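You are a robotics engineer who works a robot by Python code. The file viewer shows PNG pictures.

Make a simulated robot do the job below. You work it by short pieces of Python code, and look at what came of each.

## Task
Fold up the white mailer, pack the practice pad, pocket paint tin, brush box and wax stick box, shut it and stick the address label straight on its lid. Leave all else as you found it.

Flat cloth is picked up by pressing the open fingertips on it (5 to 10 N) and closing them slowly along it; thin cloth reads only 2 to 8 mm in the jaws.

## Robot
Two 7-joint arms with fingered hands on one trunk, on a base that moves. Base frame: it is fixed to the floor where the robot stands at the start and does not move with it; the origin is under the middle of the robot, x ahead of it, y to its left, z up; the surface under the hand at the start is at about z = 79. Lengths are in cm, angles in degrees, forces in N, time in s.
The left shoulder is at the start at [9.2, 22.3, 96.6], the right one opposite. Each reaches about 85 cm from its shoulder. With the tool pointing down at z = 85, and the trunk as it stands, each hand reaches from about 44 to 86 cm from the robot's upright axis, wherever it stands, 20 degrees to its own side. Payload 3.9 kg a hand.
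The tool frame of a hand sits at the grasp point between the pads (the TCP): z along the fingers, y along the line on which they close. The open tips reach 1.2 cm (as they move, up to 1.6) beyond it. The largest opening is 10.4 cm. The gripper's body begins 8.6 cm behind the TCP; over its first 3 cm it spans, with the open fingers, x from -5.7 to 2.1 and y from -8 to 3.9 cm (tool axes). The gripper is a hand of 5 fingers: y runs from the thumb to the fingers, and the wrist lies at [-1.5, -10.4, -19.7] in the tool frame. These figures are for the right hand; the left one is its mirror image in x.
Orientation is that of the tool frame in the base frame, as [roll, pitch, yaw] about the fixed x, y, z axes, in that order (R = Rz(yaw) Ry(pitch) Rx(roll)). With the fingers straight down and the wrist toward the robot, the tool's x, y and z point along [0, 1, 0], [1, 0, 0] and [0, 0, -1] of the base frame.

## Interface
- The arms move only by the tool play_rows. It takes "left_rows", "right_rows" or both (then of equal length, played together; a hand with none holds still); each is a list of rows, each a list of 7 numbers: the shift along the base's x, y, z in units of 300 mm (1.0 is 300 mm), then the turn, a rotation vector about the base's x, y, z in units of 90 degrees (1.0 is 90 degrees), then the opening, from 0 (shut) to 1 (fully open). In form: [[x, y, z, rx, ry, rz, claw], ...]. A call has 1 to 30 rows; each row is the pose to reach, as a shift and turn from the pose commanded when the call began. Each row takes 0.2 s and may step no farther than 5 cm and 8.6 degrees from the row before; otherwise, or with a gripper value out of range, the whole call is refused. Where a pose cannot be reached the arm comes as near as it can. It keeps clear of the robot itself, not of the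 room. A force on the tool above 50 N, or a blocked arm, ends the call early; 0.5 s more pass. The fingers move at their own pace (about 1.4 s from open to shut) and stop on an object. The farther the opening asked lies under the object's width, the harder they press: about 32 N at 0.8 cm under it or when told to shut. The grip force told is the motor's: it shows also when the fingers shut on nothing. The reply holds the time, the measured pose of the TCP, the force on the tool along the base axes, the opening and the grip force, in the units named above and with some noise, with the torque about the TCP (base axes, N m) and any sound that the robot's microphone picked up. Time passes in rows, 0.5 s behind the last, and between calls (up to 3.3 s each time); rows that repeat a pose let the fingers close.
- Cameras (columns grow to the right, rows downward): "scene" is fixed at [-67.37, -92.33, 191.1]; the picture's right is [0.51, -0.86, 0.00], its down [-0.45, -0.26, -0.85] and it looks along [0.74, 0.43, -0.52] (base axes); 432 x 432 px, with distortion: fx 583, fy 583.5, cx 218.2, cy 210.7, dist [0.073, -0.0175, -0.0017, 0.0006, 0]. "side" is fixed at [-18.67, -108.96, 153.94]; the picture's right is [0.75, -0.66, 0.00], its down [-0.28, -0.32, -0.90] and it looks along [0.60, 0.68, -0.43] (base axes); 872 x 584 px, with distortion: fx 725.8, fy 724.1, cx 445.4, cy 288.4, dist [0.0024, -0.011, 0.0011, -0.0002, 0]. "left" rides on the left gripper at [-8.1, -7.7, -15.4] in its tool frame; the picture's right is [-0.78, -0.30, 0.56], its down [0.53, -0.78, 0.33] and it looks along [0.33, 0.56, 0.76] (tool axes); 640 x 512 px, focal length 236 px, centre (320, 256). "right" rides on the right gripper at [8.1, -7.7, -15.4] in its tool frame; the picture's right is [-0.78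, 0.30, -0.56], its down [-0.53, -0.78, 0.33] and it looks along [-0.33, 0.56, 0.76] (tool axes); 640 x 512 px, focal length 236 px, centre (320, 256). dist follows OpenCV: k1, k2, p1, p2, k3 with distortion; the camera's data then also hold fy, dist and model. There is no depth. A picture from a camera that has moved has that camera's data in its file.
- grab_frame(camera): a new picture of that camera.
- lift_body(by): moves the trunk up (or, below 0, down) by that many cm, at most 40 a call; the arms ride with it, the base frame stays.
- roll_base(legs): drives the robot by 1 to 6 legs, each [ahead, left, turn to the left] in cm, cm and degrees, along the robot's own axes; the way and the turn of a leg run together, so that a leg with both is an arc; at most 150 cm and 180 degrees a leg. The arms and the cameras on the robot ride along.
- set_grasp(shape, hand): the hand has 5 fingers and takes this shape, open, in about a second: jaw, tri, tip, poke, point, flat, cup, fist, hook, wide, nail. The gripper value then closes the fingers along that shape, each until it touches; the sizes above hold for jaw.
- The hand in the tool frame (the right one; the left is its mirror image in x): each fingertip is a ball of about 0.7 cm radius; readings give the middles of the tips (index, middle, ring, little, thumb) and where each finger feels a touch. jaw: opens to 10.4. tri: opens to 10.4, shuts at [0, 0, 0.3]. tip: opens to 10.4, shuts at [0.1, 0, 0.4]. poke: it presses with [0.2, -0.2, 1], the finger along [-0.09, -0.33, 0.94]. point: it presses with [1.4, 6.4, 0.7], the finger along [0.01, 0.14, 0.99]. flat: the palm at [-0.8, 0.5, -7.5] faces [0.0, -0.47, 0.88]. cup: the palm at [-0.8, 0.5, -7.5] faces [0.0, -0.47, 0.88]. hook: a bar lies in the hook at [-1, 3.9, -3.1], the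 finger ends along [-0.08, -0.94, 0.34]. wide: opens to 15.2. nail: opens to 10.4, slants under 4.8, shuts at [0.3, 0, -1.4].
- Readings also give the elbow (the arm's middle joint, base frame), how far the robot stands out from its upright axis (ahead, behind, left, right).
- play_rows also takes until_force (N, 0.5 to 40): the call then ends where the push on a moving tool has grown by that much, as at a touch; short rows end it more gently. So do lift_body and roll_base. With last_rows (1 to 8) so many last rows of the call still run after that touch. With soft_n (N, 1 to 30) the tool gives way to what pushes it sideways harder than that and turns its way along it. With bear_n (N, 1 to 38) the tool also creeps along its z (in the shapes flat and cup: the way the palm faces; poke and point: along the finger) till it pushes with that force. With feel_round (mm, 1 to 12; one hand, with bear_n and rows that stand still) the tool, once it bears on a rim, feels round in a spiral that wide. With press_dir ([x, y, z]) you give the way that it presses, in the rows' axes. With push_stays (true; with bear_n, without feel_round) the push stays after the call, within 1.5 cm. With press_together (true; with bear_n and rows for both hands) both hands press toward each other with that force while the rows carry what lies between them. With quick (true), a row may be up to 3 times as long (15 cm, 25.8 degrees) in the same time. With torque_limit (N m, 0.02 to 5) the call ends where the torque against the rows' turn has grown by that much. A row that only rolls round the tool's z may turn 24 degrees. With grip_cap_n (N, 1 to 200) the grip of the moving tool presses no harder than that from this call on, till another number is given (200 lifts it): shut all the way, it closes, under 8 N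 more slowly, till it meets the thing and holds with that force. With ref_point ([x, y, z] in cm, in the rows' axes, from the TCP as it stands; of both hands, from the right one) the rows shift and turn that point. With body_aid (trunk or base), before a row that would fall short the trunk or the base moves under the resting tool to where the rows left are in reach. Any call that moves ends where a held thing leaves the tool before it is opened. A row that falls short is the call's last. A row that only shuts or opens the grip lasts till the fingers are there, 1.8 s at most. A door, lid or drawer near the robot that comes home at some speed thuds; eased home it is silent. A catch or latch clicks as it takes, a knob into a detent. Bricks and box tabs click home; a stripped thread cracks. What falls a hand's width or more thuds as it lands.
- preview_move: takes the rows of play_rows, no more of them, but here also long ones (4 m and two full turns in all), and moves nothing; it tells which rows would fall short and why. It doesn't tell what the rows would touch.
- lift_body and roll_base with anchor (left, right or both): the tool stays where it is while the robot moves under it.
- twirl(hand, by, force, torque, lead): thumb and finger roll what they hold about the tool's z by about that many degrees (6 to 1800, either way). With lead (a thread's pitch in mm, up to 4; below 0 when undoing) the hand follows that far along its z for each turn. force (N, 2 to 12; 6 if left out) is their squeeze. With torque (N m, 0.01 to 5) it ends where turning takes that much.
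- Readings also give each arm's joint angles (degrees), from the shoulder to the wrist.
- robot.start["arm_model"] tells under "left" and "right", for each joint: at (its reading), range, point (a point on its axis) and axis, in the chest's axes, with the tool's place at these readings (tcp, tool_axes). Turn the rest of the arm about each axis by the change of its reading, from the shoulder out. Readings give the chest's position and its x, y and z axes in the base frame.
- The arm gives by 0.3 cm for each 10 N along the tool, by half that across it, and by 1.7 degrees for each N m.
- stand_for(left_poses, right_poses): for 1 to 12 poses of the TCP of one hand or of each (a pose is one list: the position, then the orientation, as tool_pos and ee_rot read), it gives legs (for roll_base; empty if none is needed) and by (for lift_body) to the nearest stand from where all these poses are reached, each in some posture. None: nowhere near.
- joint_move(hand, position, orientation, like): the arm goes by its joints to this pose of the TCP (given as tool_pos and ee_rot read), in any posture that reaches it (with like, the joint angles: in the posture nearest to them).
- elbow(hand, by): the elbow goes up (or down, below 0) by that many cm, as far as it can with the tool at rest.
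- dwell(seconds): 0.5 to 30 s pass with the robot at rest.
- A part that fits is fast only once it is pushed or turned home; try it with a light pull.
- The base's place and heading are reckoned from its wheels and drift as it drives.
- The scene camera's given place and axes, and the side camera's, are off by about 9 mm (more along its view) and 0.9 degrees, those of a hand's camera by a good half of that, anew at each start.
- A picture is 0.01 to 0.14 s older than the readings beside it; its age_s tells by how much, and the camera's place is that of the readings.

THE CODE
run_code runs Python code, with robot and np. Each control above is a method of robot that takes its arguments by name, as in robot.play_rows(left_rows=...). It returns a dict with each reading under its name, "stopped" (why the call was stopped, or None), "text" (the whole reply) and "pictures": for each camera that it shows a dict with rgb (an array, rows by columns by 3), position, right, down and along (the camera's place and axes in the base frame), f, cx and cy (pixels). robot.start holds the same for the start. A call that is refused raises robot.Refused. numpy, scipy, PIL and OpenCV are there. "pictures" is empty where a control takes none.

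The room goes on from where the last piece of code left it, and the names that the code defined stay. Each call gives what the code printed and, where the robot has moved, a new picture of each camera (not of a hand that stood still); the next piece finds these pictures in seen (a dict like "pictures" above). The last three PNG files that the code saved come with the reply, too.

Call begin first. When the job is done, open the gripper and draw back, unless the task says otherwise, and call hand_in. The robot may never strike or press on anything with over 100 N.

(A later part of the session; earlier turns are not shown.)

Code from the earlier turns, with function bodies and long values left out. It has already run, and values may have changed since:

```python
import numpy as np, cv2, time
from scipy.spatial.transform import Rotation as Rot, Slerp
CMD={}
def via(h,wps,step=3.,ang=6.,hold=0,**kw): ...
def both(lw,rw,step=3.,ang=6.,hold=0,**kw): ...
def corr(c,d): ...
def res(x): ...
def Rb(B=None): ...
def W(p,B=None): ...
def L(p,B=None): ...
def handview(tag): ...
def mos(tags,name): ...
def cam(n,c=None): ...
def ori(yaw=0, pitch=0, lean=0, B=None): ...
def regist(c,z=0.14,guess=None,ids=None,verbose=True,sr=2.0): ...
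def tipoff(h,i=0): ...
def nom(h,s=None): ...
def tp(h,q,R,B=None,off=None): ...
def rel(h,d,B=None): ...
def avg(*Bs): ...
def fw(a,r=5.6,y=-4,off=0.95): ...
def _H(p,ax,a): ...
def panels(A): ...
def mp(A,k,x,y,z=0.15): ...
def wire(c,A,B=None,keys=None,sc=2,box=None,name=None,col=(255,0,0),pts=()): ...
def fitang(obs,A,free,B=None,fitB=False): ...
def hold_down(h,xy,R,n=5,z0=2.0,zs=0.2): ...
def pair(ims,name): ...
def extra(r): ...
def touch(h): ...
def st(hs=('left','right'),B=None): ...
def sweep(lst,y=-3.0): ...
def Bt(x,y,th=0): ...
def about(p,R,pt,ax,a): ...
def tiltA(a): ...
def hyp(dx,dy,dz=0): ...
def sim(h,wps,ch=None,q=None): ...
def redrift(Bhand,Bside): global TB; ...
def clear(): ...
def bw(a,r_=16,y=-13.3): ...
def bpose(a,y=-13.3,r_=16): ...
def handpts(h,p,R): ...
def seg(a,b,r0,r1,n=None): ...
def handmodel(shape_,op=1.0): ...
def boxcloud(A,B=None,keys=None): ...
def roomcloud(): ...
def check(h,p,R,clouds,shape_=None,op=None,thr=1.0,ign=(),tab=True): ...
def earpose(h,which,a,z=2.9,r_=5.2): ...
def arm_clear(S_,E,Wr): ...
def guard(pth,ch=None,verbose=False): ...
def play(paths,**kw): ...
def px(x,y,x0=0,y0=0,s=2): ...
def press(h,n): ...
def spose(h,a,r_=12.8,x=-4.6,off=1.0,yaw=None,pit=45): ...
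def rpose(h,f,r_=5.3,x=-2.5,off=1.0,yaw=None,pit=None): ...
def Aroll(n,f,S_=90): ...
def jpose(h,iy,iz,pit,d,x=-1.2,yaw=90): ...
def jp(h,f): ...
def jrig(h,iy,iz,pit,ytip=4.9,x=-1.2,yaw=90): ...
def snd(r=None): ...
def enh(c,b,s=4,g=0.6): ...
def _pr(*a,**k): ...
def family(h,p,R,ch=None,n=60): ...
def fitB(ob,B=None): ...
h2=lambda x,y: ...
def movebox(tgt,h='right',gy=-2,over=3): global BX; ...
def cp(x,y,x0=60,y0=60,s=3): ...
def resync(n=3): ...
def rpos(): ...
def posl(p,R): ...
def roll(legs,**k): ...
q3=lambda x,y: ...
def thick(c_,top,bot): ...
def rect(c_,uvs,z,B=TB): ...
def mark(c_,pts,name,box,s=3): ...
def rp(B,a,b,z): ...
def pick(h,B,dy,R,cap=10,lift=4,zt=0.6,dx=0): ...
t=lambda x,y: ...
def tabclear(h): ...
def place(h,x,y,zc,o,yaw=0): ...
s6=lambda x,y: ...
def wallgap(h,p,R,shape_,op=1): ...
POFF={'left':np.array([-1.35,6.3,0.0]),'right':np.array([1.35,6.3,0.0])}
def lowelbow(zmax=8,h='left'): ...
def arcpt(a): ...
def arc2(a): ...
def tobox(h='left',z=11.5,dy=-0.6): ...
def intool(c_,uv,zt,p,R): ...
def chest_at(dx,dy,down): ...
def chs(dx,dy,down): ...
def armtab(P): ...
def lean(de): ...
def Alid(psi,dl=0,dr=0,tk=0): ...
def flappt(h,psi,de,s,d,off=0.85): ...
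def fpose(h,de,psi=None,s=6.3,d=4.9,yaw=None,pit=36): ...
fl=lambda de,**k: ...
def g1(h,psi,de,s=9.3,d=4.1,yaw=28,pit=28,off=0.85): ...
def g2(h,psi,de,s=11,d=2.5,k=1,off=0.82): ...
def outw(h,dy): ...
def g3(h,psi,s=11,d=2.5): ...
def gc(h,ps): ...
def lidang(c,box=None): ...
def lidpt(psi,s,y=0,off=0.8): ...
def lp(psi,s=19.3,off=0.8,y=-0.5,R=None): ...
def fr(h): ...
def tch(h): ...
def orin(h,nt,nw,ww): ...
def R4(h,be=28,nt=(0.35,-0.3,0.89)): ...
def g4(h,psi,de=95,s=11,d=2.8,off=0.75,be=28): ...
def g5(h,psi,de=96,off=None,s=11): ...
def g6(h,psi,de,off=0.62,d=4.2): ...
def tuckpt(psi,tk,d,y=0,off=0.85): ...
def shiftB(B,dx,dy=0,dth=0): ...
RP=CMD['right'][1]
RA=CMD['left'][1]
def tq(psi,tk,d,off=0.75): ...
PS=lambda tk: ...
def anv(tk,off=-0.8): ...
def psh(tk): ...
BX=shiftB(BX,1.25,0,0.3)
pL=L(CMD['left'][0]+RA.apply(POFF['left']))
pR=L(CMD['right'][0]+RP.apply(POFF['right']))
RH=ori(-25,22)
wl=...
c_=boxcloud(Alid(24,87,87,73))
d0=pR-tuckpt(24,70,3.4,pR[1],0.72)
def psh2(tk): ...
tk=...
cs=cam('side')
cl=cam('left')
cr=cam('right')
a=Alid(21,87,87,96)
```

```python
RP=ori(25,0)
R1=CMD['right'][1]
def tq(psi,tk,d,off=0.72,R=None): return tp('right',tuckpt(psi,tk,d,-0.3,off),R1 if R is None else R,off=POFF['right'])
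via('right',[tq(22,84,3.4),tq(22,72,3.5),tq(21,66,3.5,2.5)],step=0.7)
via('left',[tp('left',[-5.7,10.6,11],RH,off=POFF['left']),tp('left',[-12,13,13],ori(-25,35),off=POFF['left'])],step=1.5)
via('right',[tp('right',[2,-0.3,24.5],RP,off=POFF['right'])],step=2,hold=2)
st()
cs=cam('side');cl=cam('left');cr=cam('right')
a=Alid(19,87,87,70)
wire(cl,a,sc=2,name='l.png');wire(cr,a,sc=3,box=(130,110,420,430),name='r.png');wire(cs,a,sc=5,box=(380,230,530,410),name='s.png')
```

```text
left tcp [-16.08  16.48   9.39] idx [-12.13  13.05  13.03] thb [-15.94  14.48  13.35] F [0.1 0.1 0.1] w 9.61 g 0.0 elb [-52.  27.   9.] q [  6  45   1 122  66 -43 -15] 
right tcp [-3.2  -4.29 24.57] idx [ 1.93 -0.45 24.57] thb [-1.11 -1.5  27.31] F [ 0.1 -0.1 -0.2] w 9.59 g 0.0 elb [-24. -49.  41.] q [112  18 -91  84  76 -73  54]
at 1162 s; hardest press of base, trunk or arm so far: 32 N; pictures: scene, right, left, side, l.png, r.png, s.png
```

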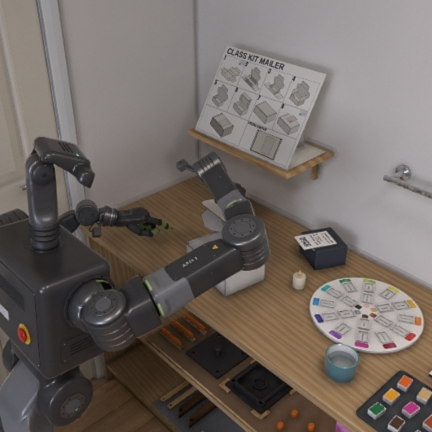

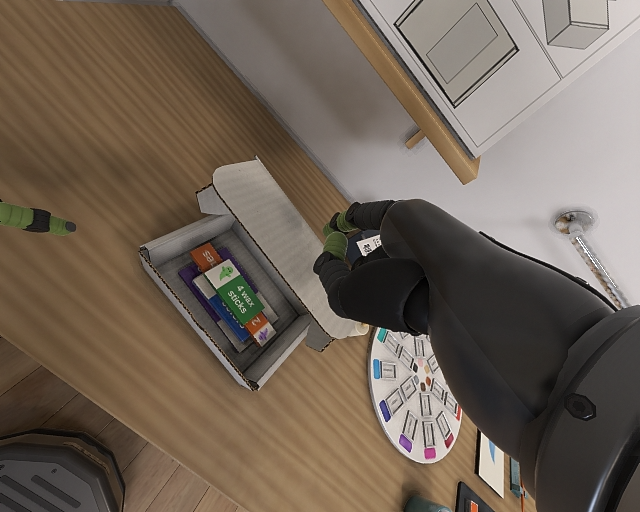

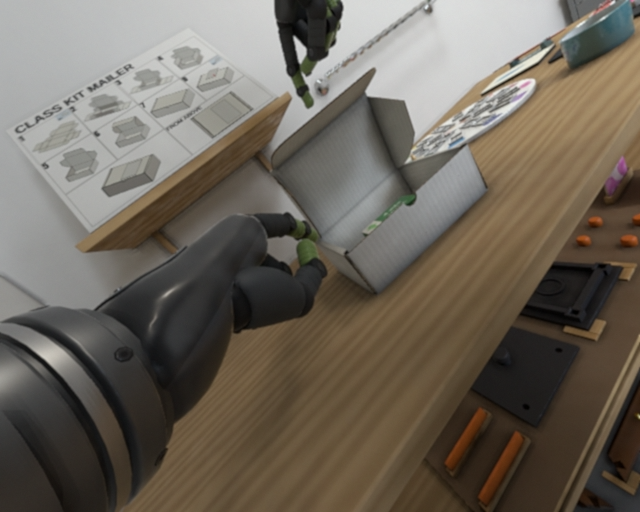

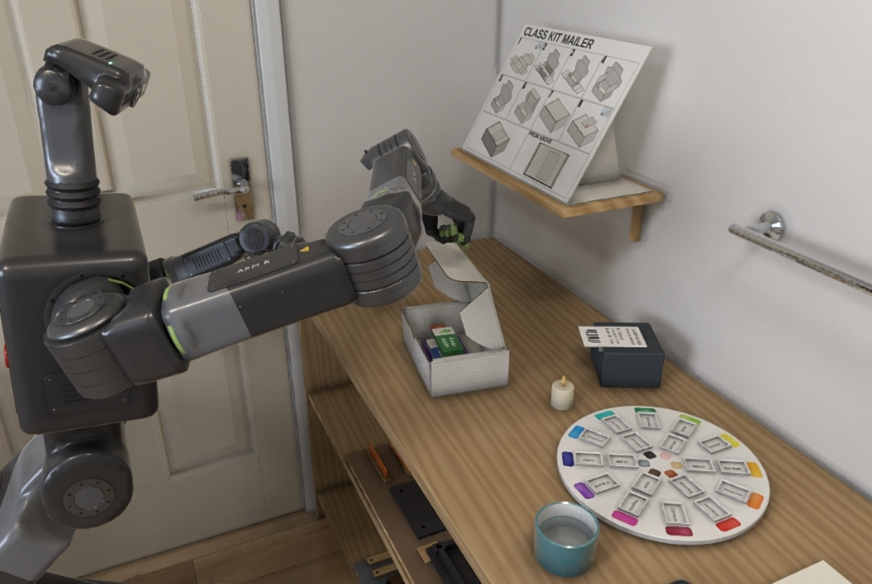

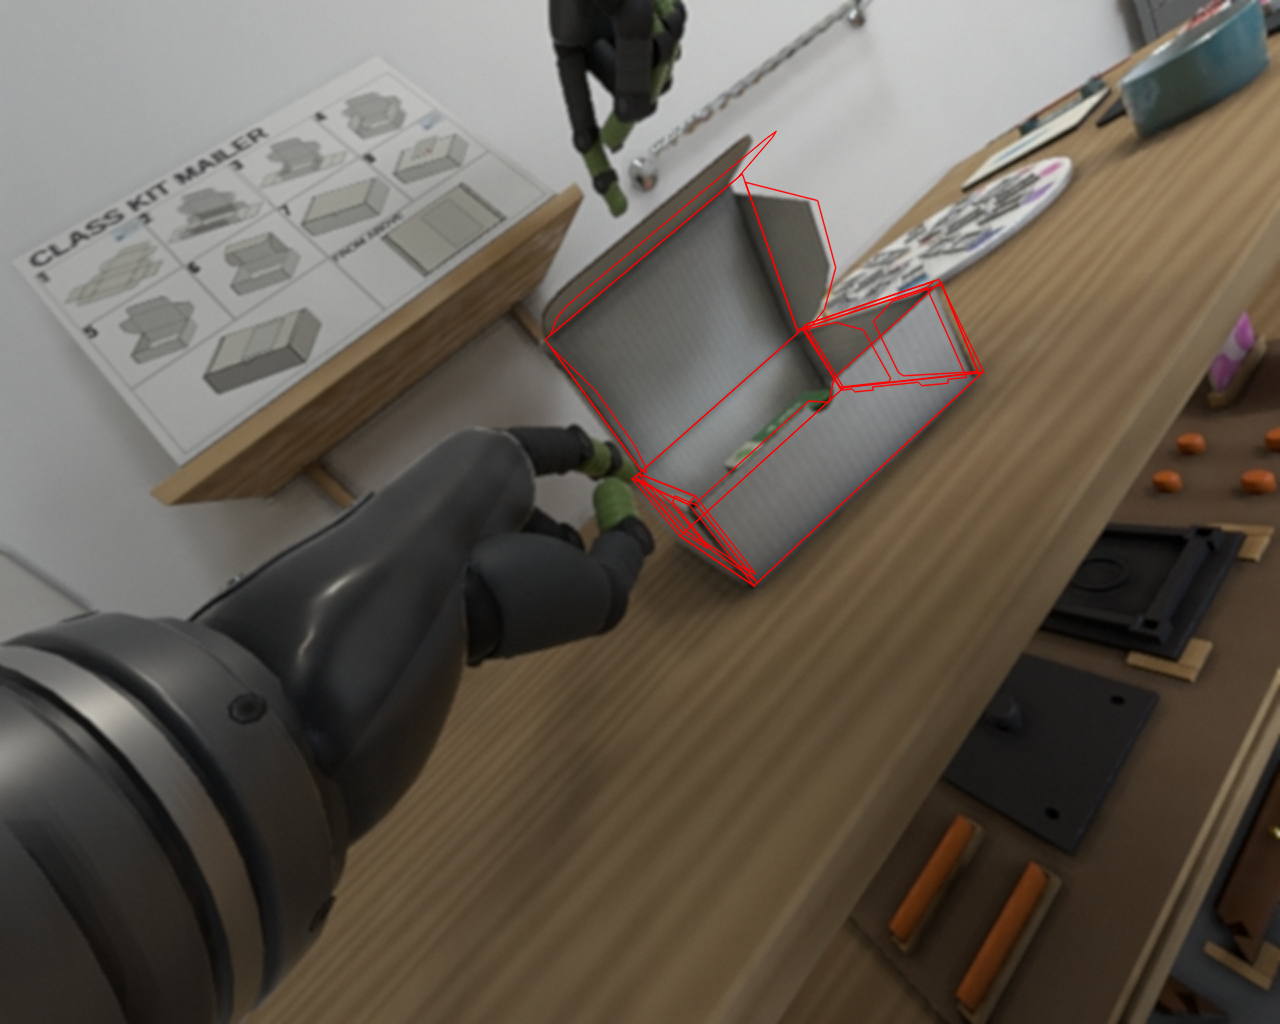

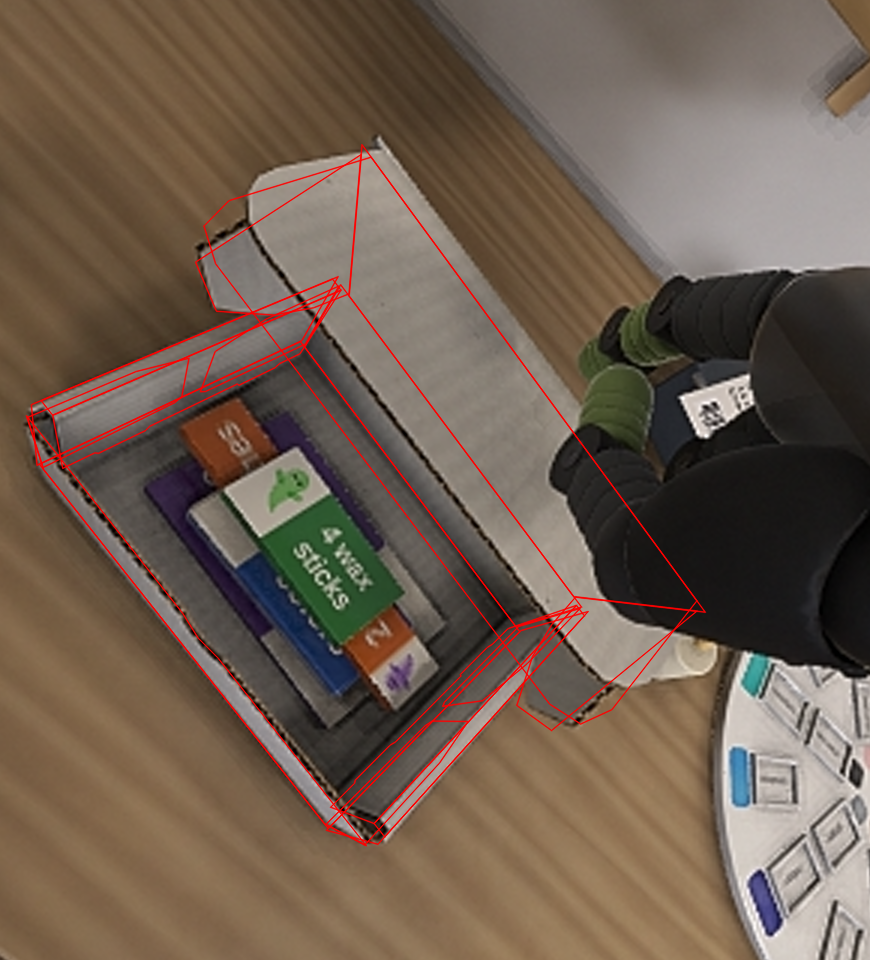

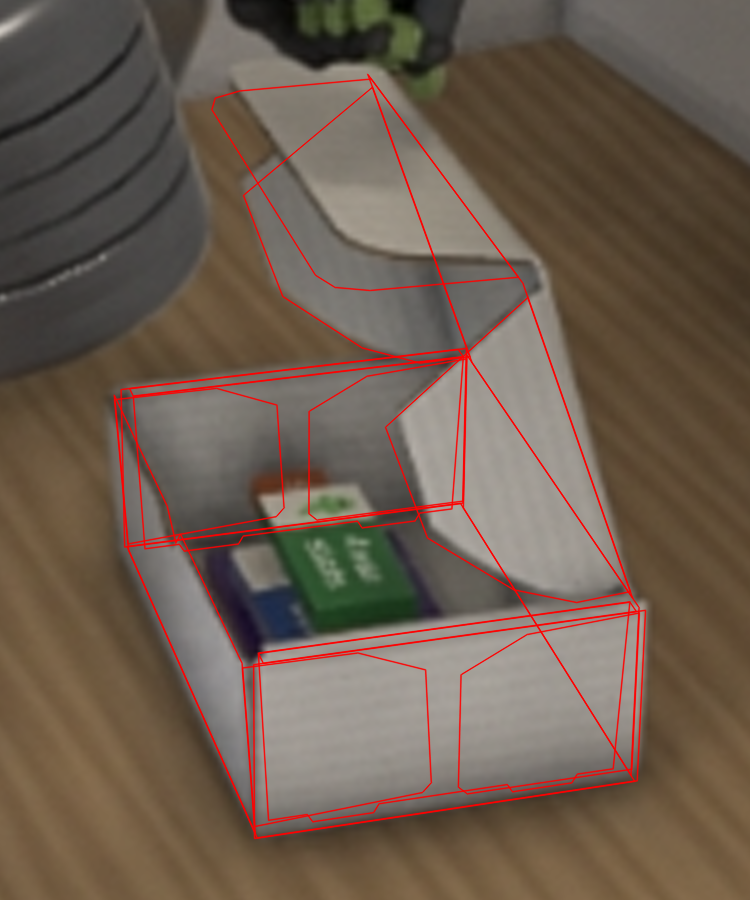

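```python
def lp(psi,s=13.0,off=0.8,y=-0.3,R=None): return tp('right',lidpt(psi,s,y,off),RP if R is None else R,off=POFF['right'])
via('right',[tp('right',[5.6,-0.3,23.5],RP,off=POFF['right']),lp(16,13,1.8)],step=1)
for p in (22,32,45):
    via('right',[lp(p-5,13-0.5*p/80),lp(p,13-0.5*p/80)],step=0.5,hold=3);print(p,fr('right'),tch('right'))
    if np.linalg.norm(fr('right'))>3.5:break
cs=cam('side');cl=cam('left');cr=cam('right')
a=Alid(p,88,88,64)
wire(cl,a,sc=2,name='l.png');wire(cr,a,sc=3,box=(130,110,420,430),name='r.png');wire(cs,a,sc=5,box=(370,250,530,410),name='s.png')
```

```text
22 [ 0.81 -0.56  0.48] [[1.58, 5.83, 0.17], None, None, None, None]
32 [1.18 0.3  0.89] [[1.58, 5.74, 0.3], None, None, None, None]
45 [ 1.17 -0.05  1.47] [[1.49, 5.87, 0.42], None, None, None, None]
at 1171 s; hardest press of base, trunk or arm so far: 32 N; pictures: scene, right, side, l.png, r.png, s.png
```

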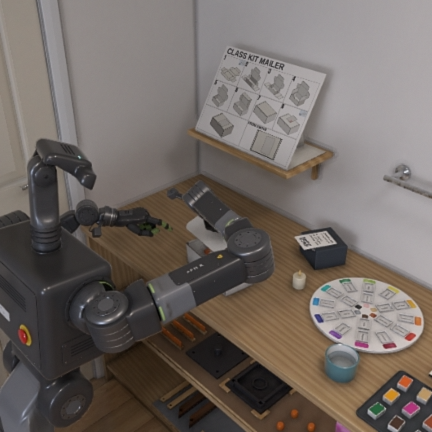

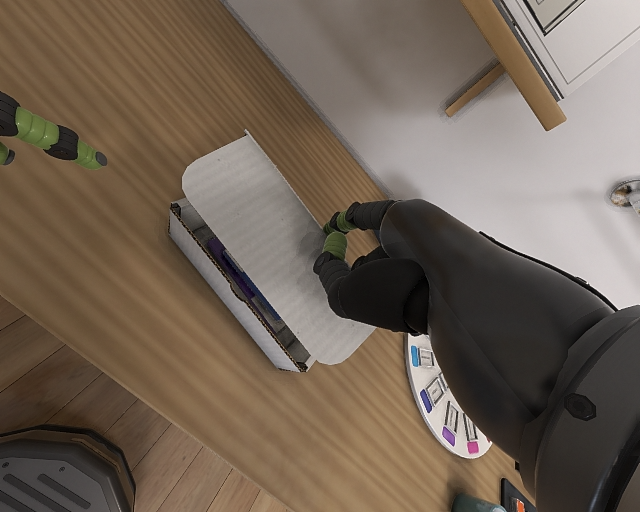

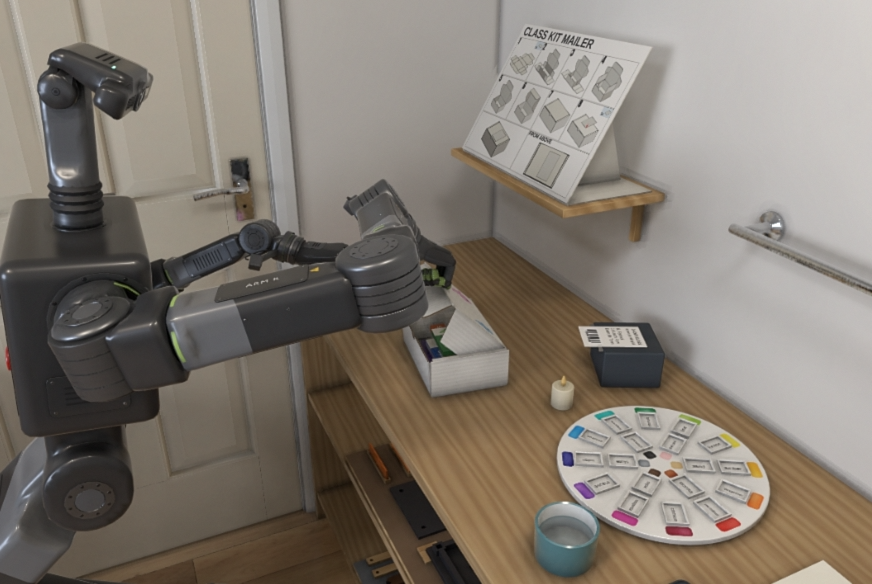

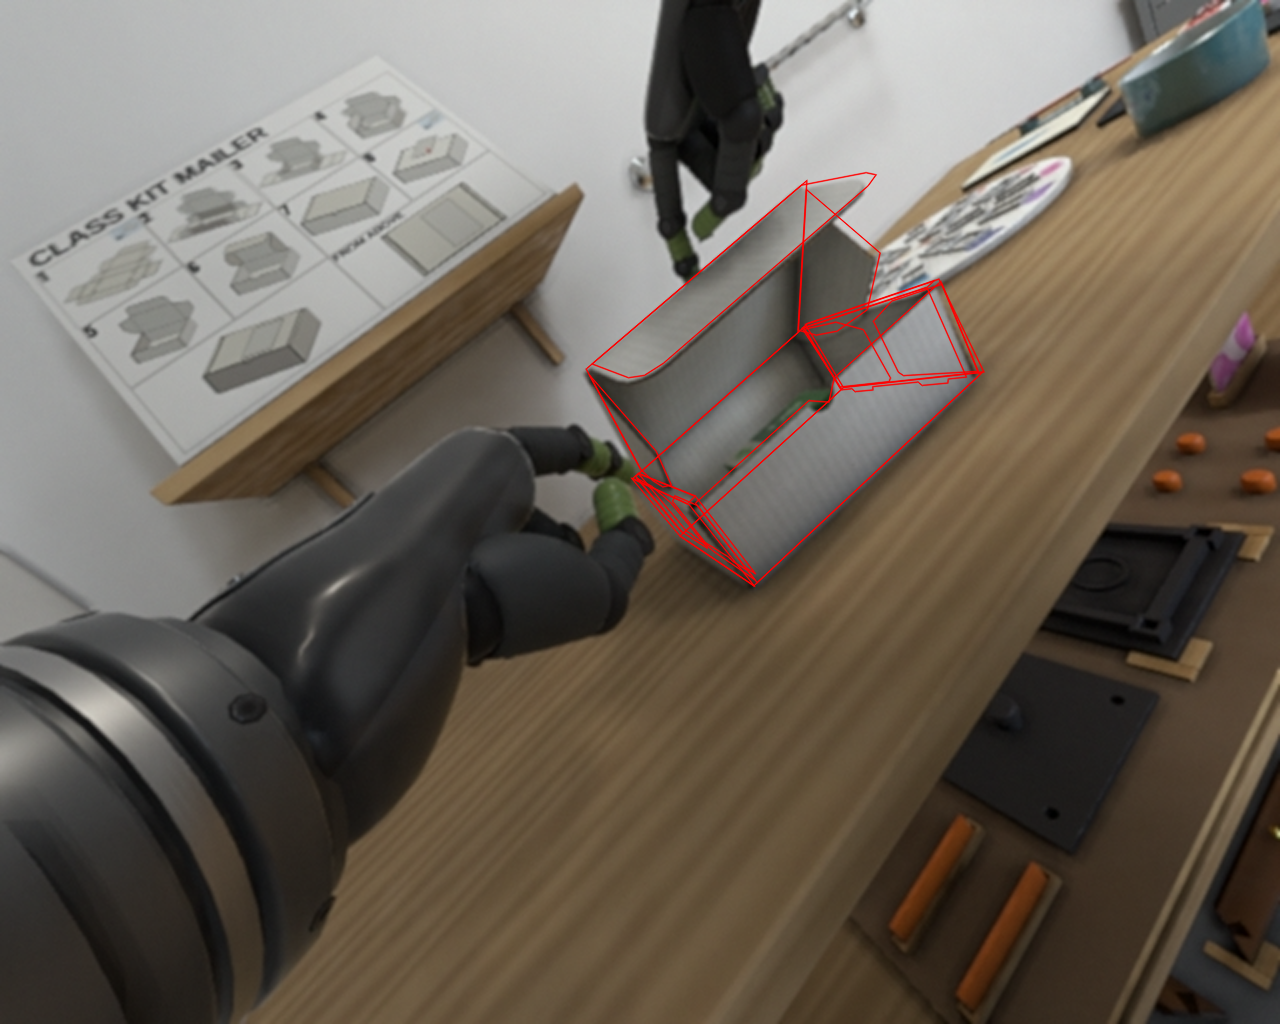

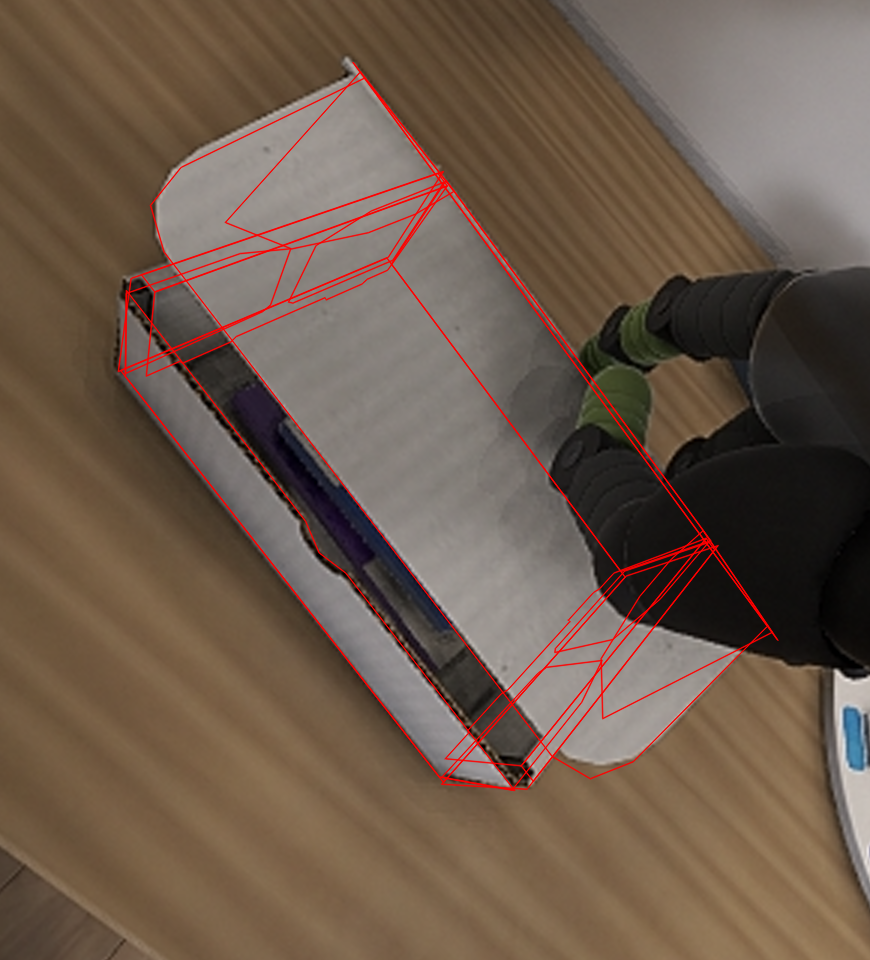

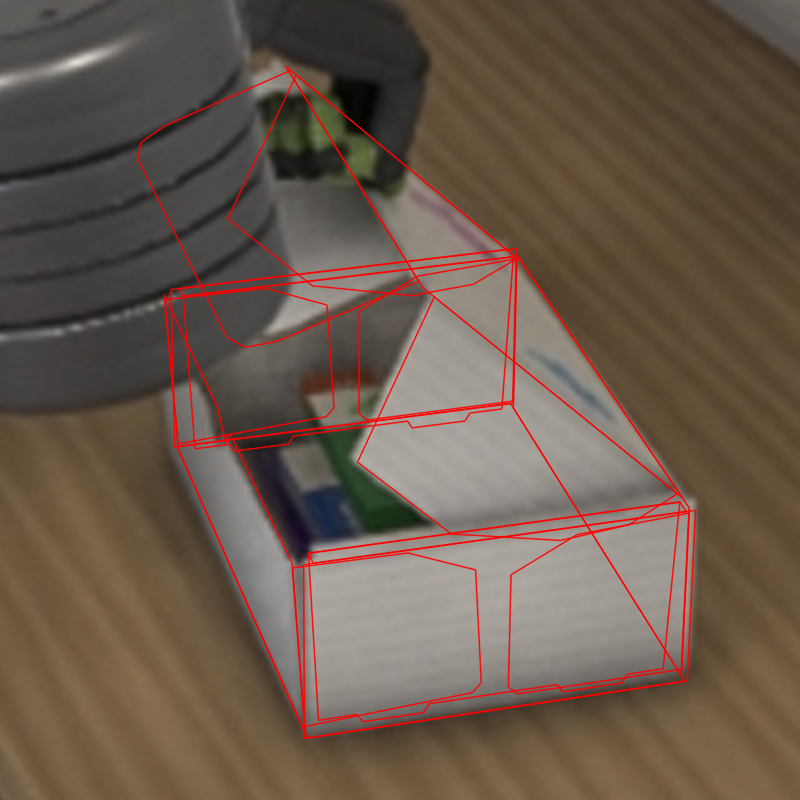

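```python
for p in (55,62,68,74,79):
    via('right',[lp(p,13-0.5*p/80)],step=0.5,hold=3);print(p,fr('right'),tch('right'))
    if np.linalg.norm(fr('right'))>4:break
cs=cam('side');cl=cam('left');cr=cam('right')
a=Alid(p,88,88,64)
wire(cl,a,sc=4,box=(280,90,530,310),name='l.png');wire(cr,a,sc=3,box=(130,110,420,430),name='r.png');wire(cs,a,sc=5,box=(370,250,530,410),name='s.png')
```

```text
55 [0.96 0.12 1.  ] [[1.46, 6.08, 0.45], None, None, None, None]
62 [ 1.14 -0.16  1.65] [[1.48, 6.04, 0.48], None, None, None, None]
68 [1.01 0.48 1.17] [[1.47, 6.13, 0.4], None, None, None, None]
74 [ 0.72 -0.05  1.55] [[1.53, 6.03, 0.47], None, None, None, None]
79 [0.6  0.12 1.18] [[1.4, 6.06, 0.6], None, None, None, None]
at 1178 s; hardest press of base, trunk or arm so far: 32 N; pictures: scene, right, side, l.png, r.png, s.png
```

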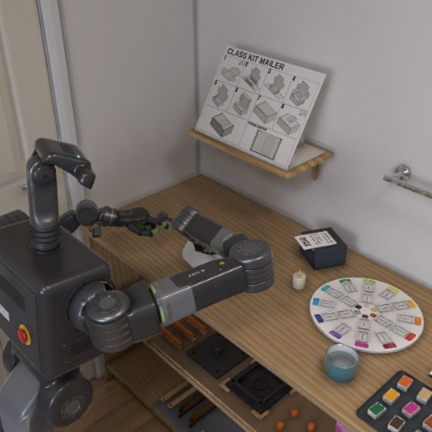

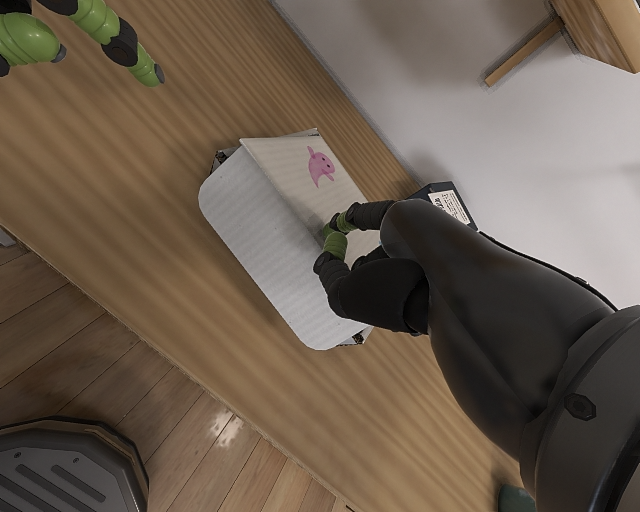

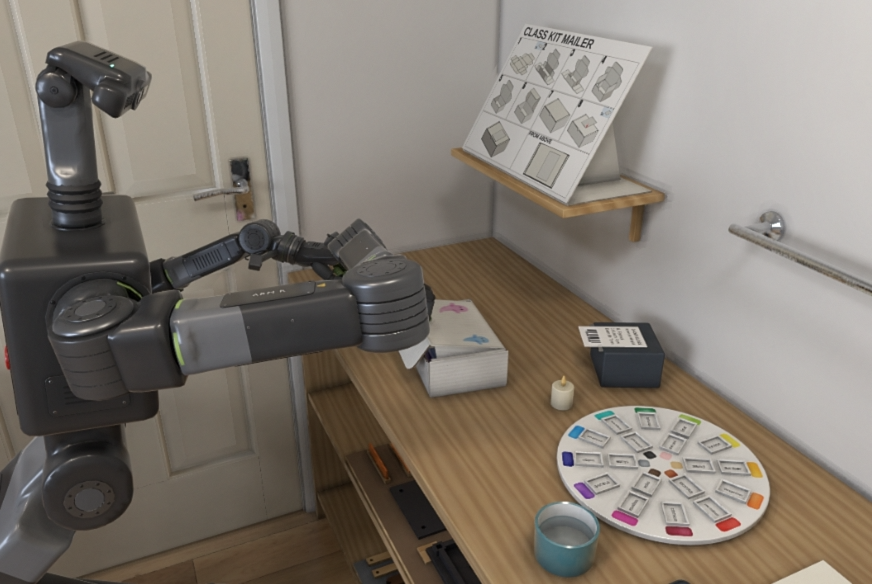

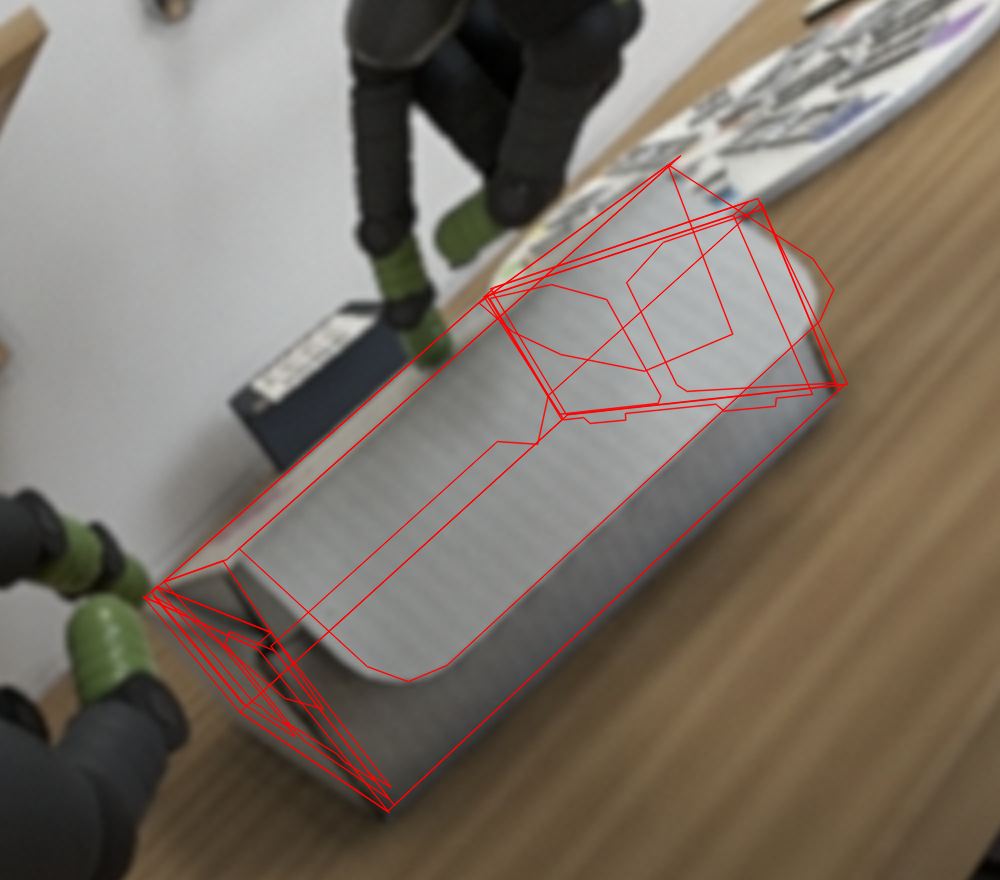

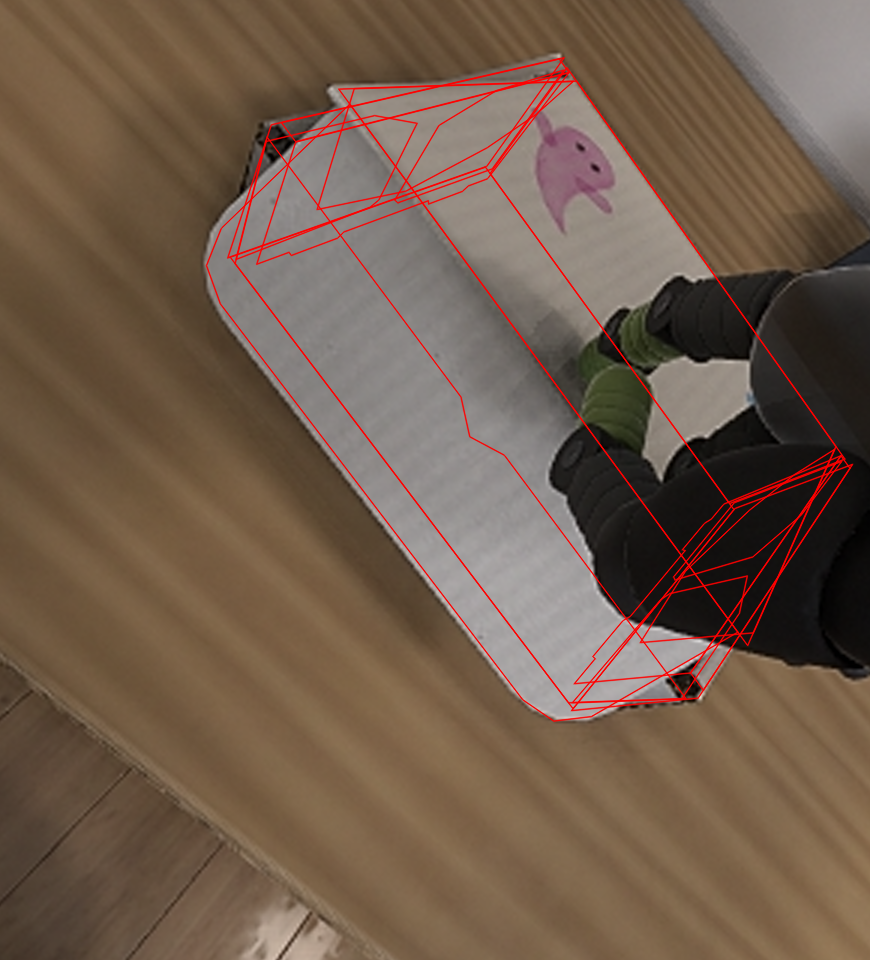

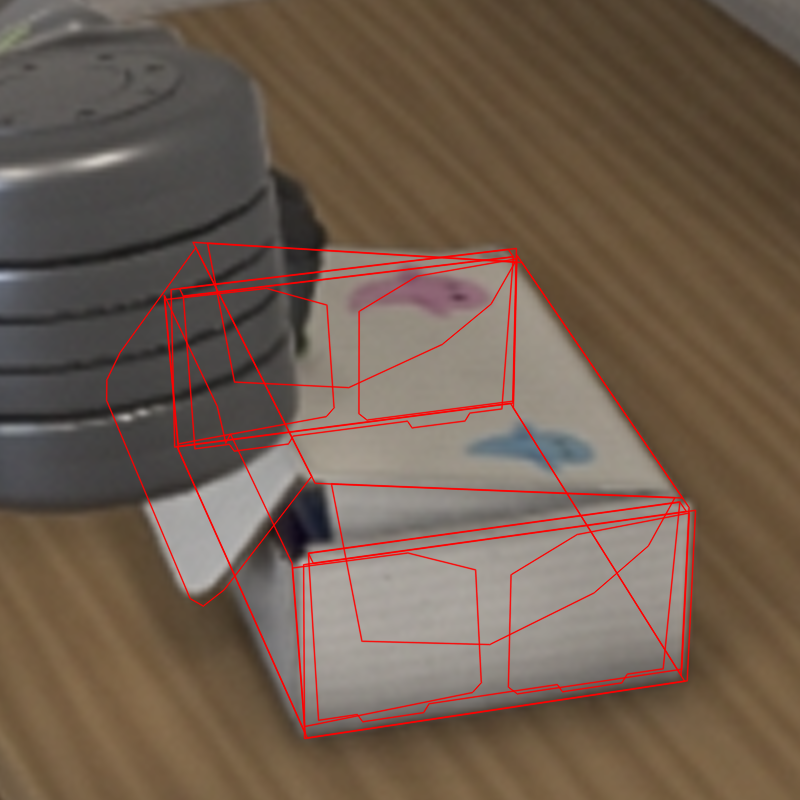

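```python
via('right',[lp(70,12.5),lp(60,12.5),lp(50,12.5),lp(42,12.5,1.5)],step=1,hold=4)
print(fr('right'),tch('right'))
cs=cam('side');cl=cam('left');cr=cam('right')
a=Alid(54,88,88,64)
wire(cl,a,sc=4,box=(280,90,530,310),name='l.png');wire(cr,a,sc=3,box=(130,110,420,430),name='r.png');wire(cs,a,sc=5,box=(370,250,530,410),name='s.png')
```

```text
[0.04 0.13 0.32] None
at 1181 s; hardest press of base, trunk or arm so far: 32 N; pictures: scene, right, side, l.png, r.png, s.png
```

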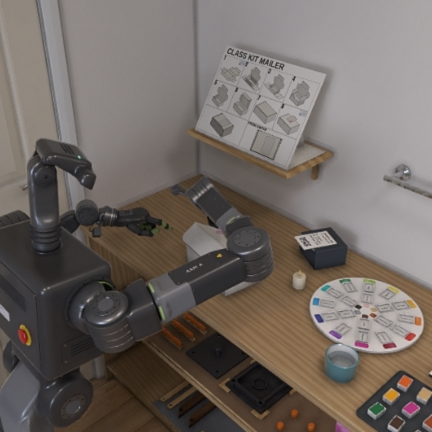

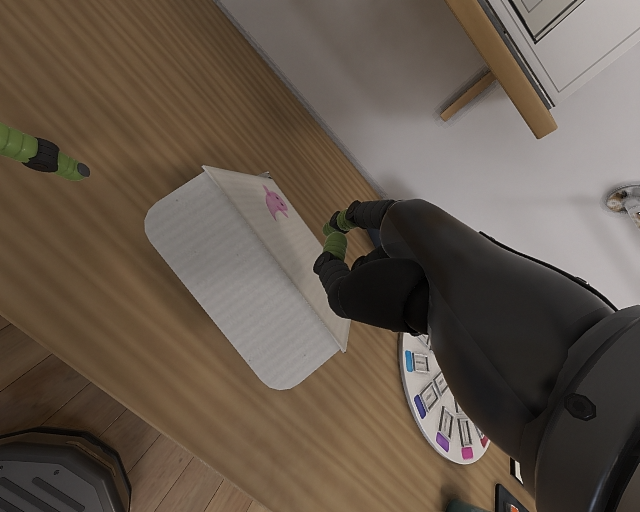

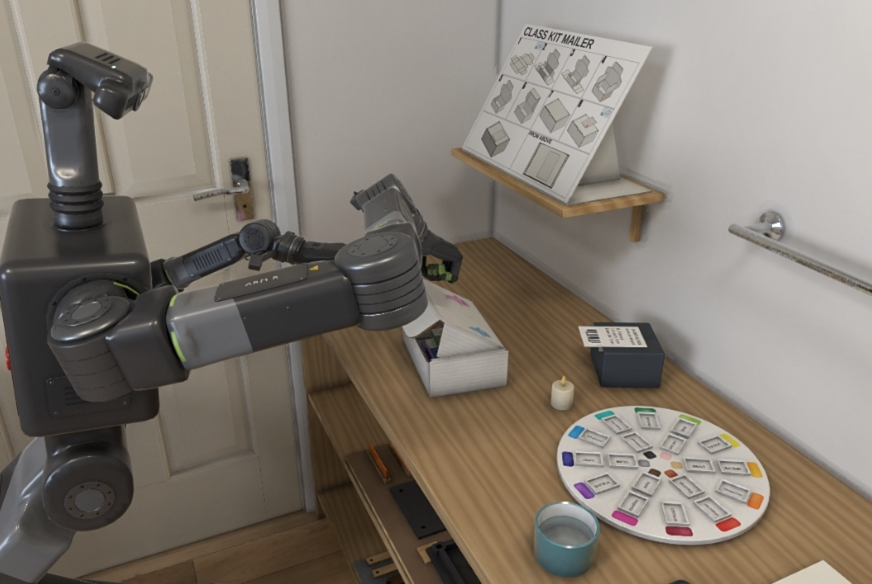

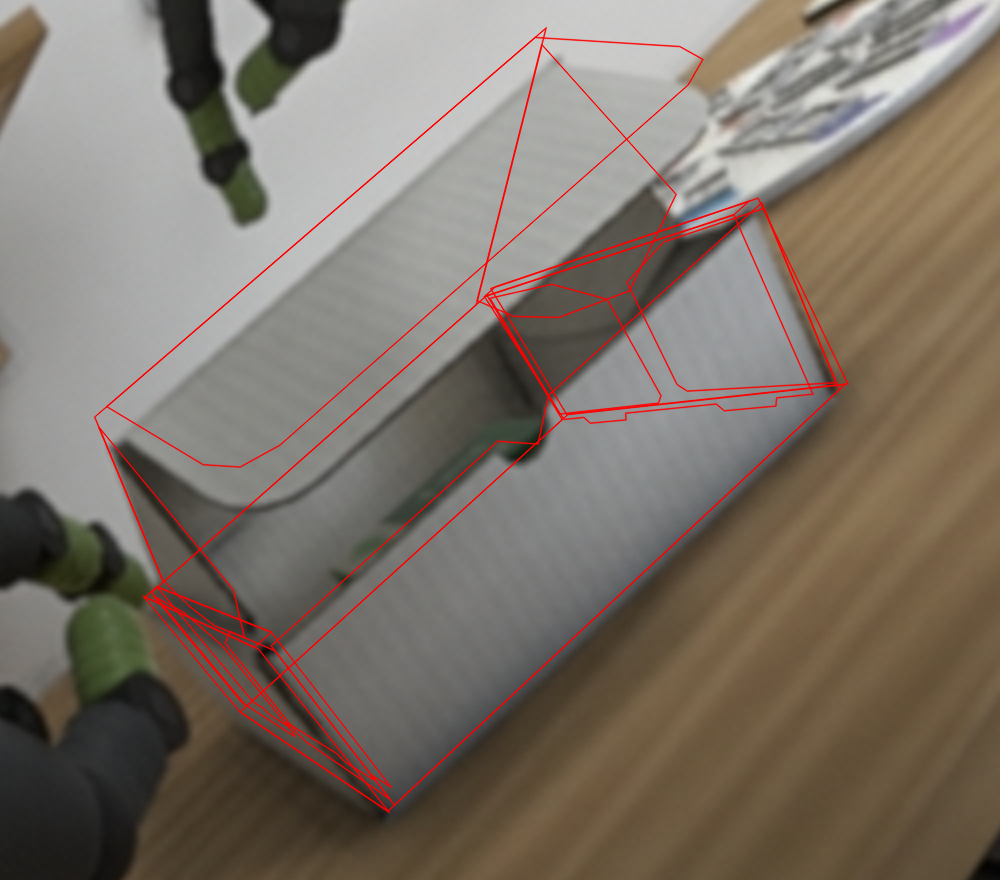

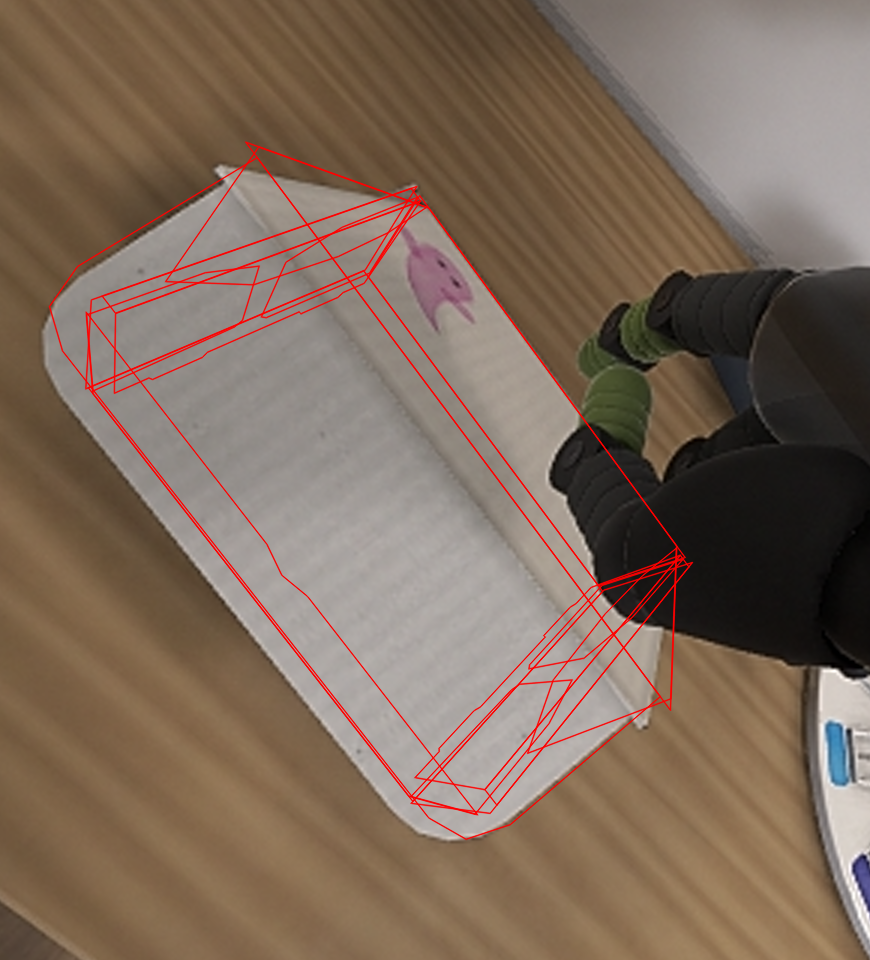

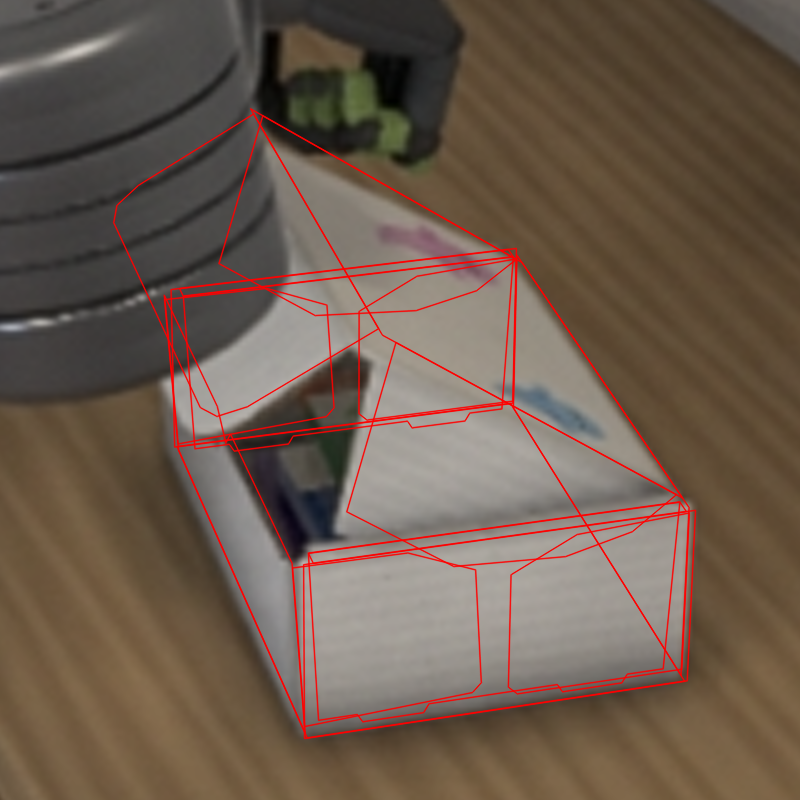

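```python
LL=14.25
def tuckpt(psi,tk,d,y=0,off=0.85):
    a=np.radians(psi+tk)
    return lidpt(psi,LL,y,0)+d*np.array([-np.sin(a),0,np.cos(a)])+off*np.array([np.cos(a),0,np.sin(a)])
c_=boxcloud(Alid(57,88,88,64))
for yaw,pit in[(45,0),(55,0),(55,-6),(65,0)]:
    RS=ori(yaw,pit)
    w=tp('right',[8.05,0,6.7],RS,off=POFF['right'])
    print(yaw,pit,check('right',*w,c_,thr=1.6));sim('right',[tp('right',[9,0,14],RS,off=POFF['right']),w])
RT=ori(-12,50)
def tl(psi,tk,d,off=0.95): return tp('left',tuckpt(psi,tk,d,0,off),RT,off=POFF['left'])
pl=[(58,58,5.3),(58,64,5.4),(63,80,5.0),(58.5,94,4.8),(59,104,4.6),(68,104,4.3)]
for a in pl: print(a,tuckpt(*a),check('left',*tl(*a),boxcloud(Alid(a[0],88,88,a[1])),thr=1.3))
sim('left',[tl(*a) for a in pl])
```

```text
45 0 ['itip-B 0.2', 'itip-LID 0.2', 'idx-B 0.5', 'idx-LID 0.5', 'oth-B 1.4', 'oth-LID 0.0', 'thb-LID -0.3']
  right [ 99.  16. -92.  61.  86. -54.  12.] err 0.01 elb [-23. -48.  33.] wr [  0. -28.  34.]
  right [ 93.  16. -95.  64.  81. -47.  16.] err 0.01 elb [-23. -48.  30.] wr [ -1. -28.  26.]
55 0 ['itip-B 0.2', 'itip-LID 0.2', 'idx-B 0.6', 'idx-LID 0.6', 'oth-B 1.4', 'oth-LID 0.6', 'thb-LID -0.0']
  right [ 97.  14. -88.  53.  95. -56.  -8.] err 0.03 elb [-22. -47.  32.] wr [  3. -30.  34.]
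  right [ 91.  15. -91.  56.  91. -49.  -6.] err 0.02 elb [-23. -48.  29.] wr [  2. -29.  26.]
55 -6 ['itip-B 0.2', 'itip-LID 0.2', 'idx-B 0.6', 'idx-LID 0.6', 'oth-LID 1.2', 'thb-LID 0.5']
  right [ 99.   8. -88.  43.  96. -63. -12.] err 0.01 elb [-22. -44.  33.] wr [  4. -28.  35.]
  right [ 93.  11. -91.  48.  93. -56.  -9.] err 0.02 elb [-22. -45.  30.] wr [  3. -28.  28.]
65 0 ['itip-B 0.2', 'itip-LID 0.2', 'idx-B 0.6', 'idx-LID 0.6', 'oth-B 1.4', 'oth-LID 1.2', 'thb-B 1.5', 'thb-LID 0.4']
  right [ 96.  10. -84.  41. 103. -61. -29.] err 0.01 elb [-22. -45.  32.] wr [  5. -31.  34.]
  right [ 89.  12. -86.  45. 100. -54. -28.] err 0.03 elb [-22. -46.  28.] wr [  4. -31.  26.]
(58, 58, 5.3) [-10.07   0.    13.29] ['itip-TK 0.3']
(58, 64, 5.4) [-9.96  0.   12.71] ['itip-TK 0.4']
(63, 80, 5.0) [-9.23  0.   10.29] ['itip-TK 0.4']
(58.5, 94, 4.8) [-7.97  0.   10.88] ['itip-TK 0.4']
(59, 104, 4.6) [-7.22  0.   10.49] ['itip-TK 0.4']
(68, 104, 4.3) [-7.5  0.   8.5] ['itip-F 0.9', 'itip-TK 0.4']
  left [  1.   8. -13. 129.  13. -35.  -5.] err 0.01 elb [-55.   8.  -1.] wr [-29.  -0.  13.]
  left [  1.   8. -14. 128.  13. -34.  -5.] err 0.01 elb [-55.   8.  -1.] wr [-29.  -0.  13.]
  left [  0.   9. -14. 123.  14. -29.  -6.] err 0.0 elb [-55.   8.  -1.] wr [-29.  -0.  10.]
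  left [  3.   8. -14. 122.  14. -30.  -6.] err 0.0 elb [-54.   8.  -1.] wr [-27.  -1.  11.]
  left [  4.   8. -14. 120.  14. -29.  -6.] err 0.01 elb [-53.   8.  -1.] wr [-27.  -1.  10.]
  left [  2.   9. -15. 118.  15. -25.  -6.] err 0.0 elb [-54.   8.  -1.] wr [-27.  -1.   8.]
at 1181 s; hardest press of base, trunk or arm so far: 32 N; pictures: none, as the robot has not moved
```

```python
RS=ori(55,-6)
via('right',[tp('right',[6,0,18],ori(40,-3),off=POFF['right']),tp('right',[9.2,0,13],RS,off=POFF['right']),tp('right',[9.0,0,6.9],RS,off=POFF['right'])],step=1.5)
via('right',[tp('right',[7.85,0,6.9],RS,off=POFF['right'])],step=0.3,hold=3)
via('left',[tp('left',[-15,5,15],RT,off=POFF['left']),tl(58,60,5.3,2.5),tl(58,60,5.3,1.2)],step=1.5,hold=3)
st()
cs=cam('side');cl=cam('left');cr=cam('right')
a=Alid(58,88,88,64)
wire(cl,a,sc=2,name='l.png');wire(cr,a,sc=2,name='r.png');wire(cs,a,sc=5,box=(370,250,530,410),name='s.png')
```

```text
left tcp [-13.87   2.31   8.72] idx [-10.34   0.07  13.53] thb [-14.33   0.6   12.79] F [ 0.1 -0.2 -0. ] w 9.61 g 0.1 elb [-55.  10.  -1.] q [  1  12 -15 129  10 -34   2] 
right tcp [ 5.31 -6.19  7.6 ] idx [ 7.68 -0.34  7.  ] thb [ 5.86 -2.51 10.  ] F [-0.1 -0.2 -0. ] w 9.61 g 0.1 elb [-22. -45.  29.] q [ 92  11 -88  50  90 -58  -8]
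at 1191 s; hardest press of base, trunk or arm so far: 32 N; pictures: scene, right, left, side, l.png, r.png, s.png
```

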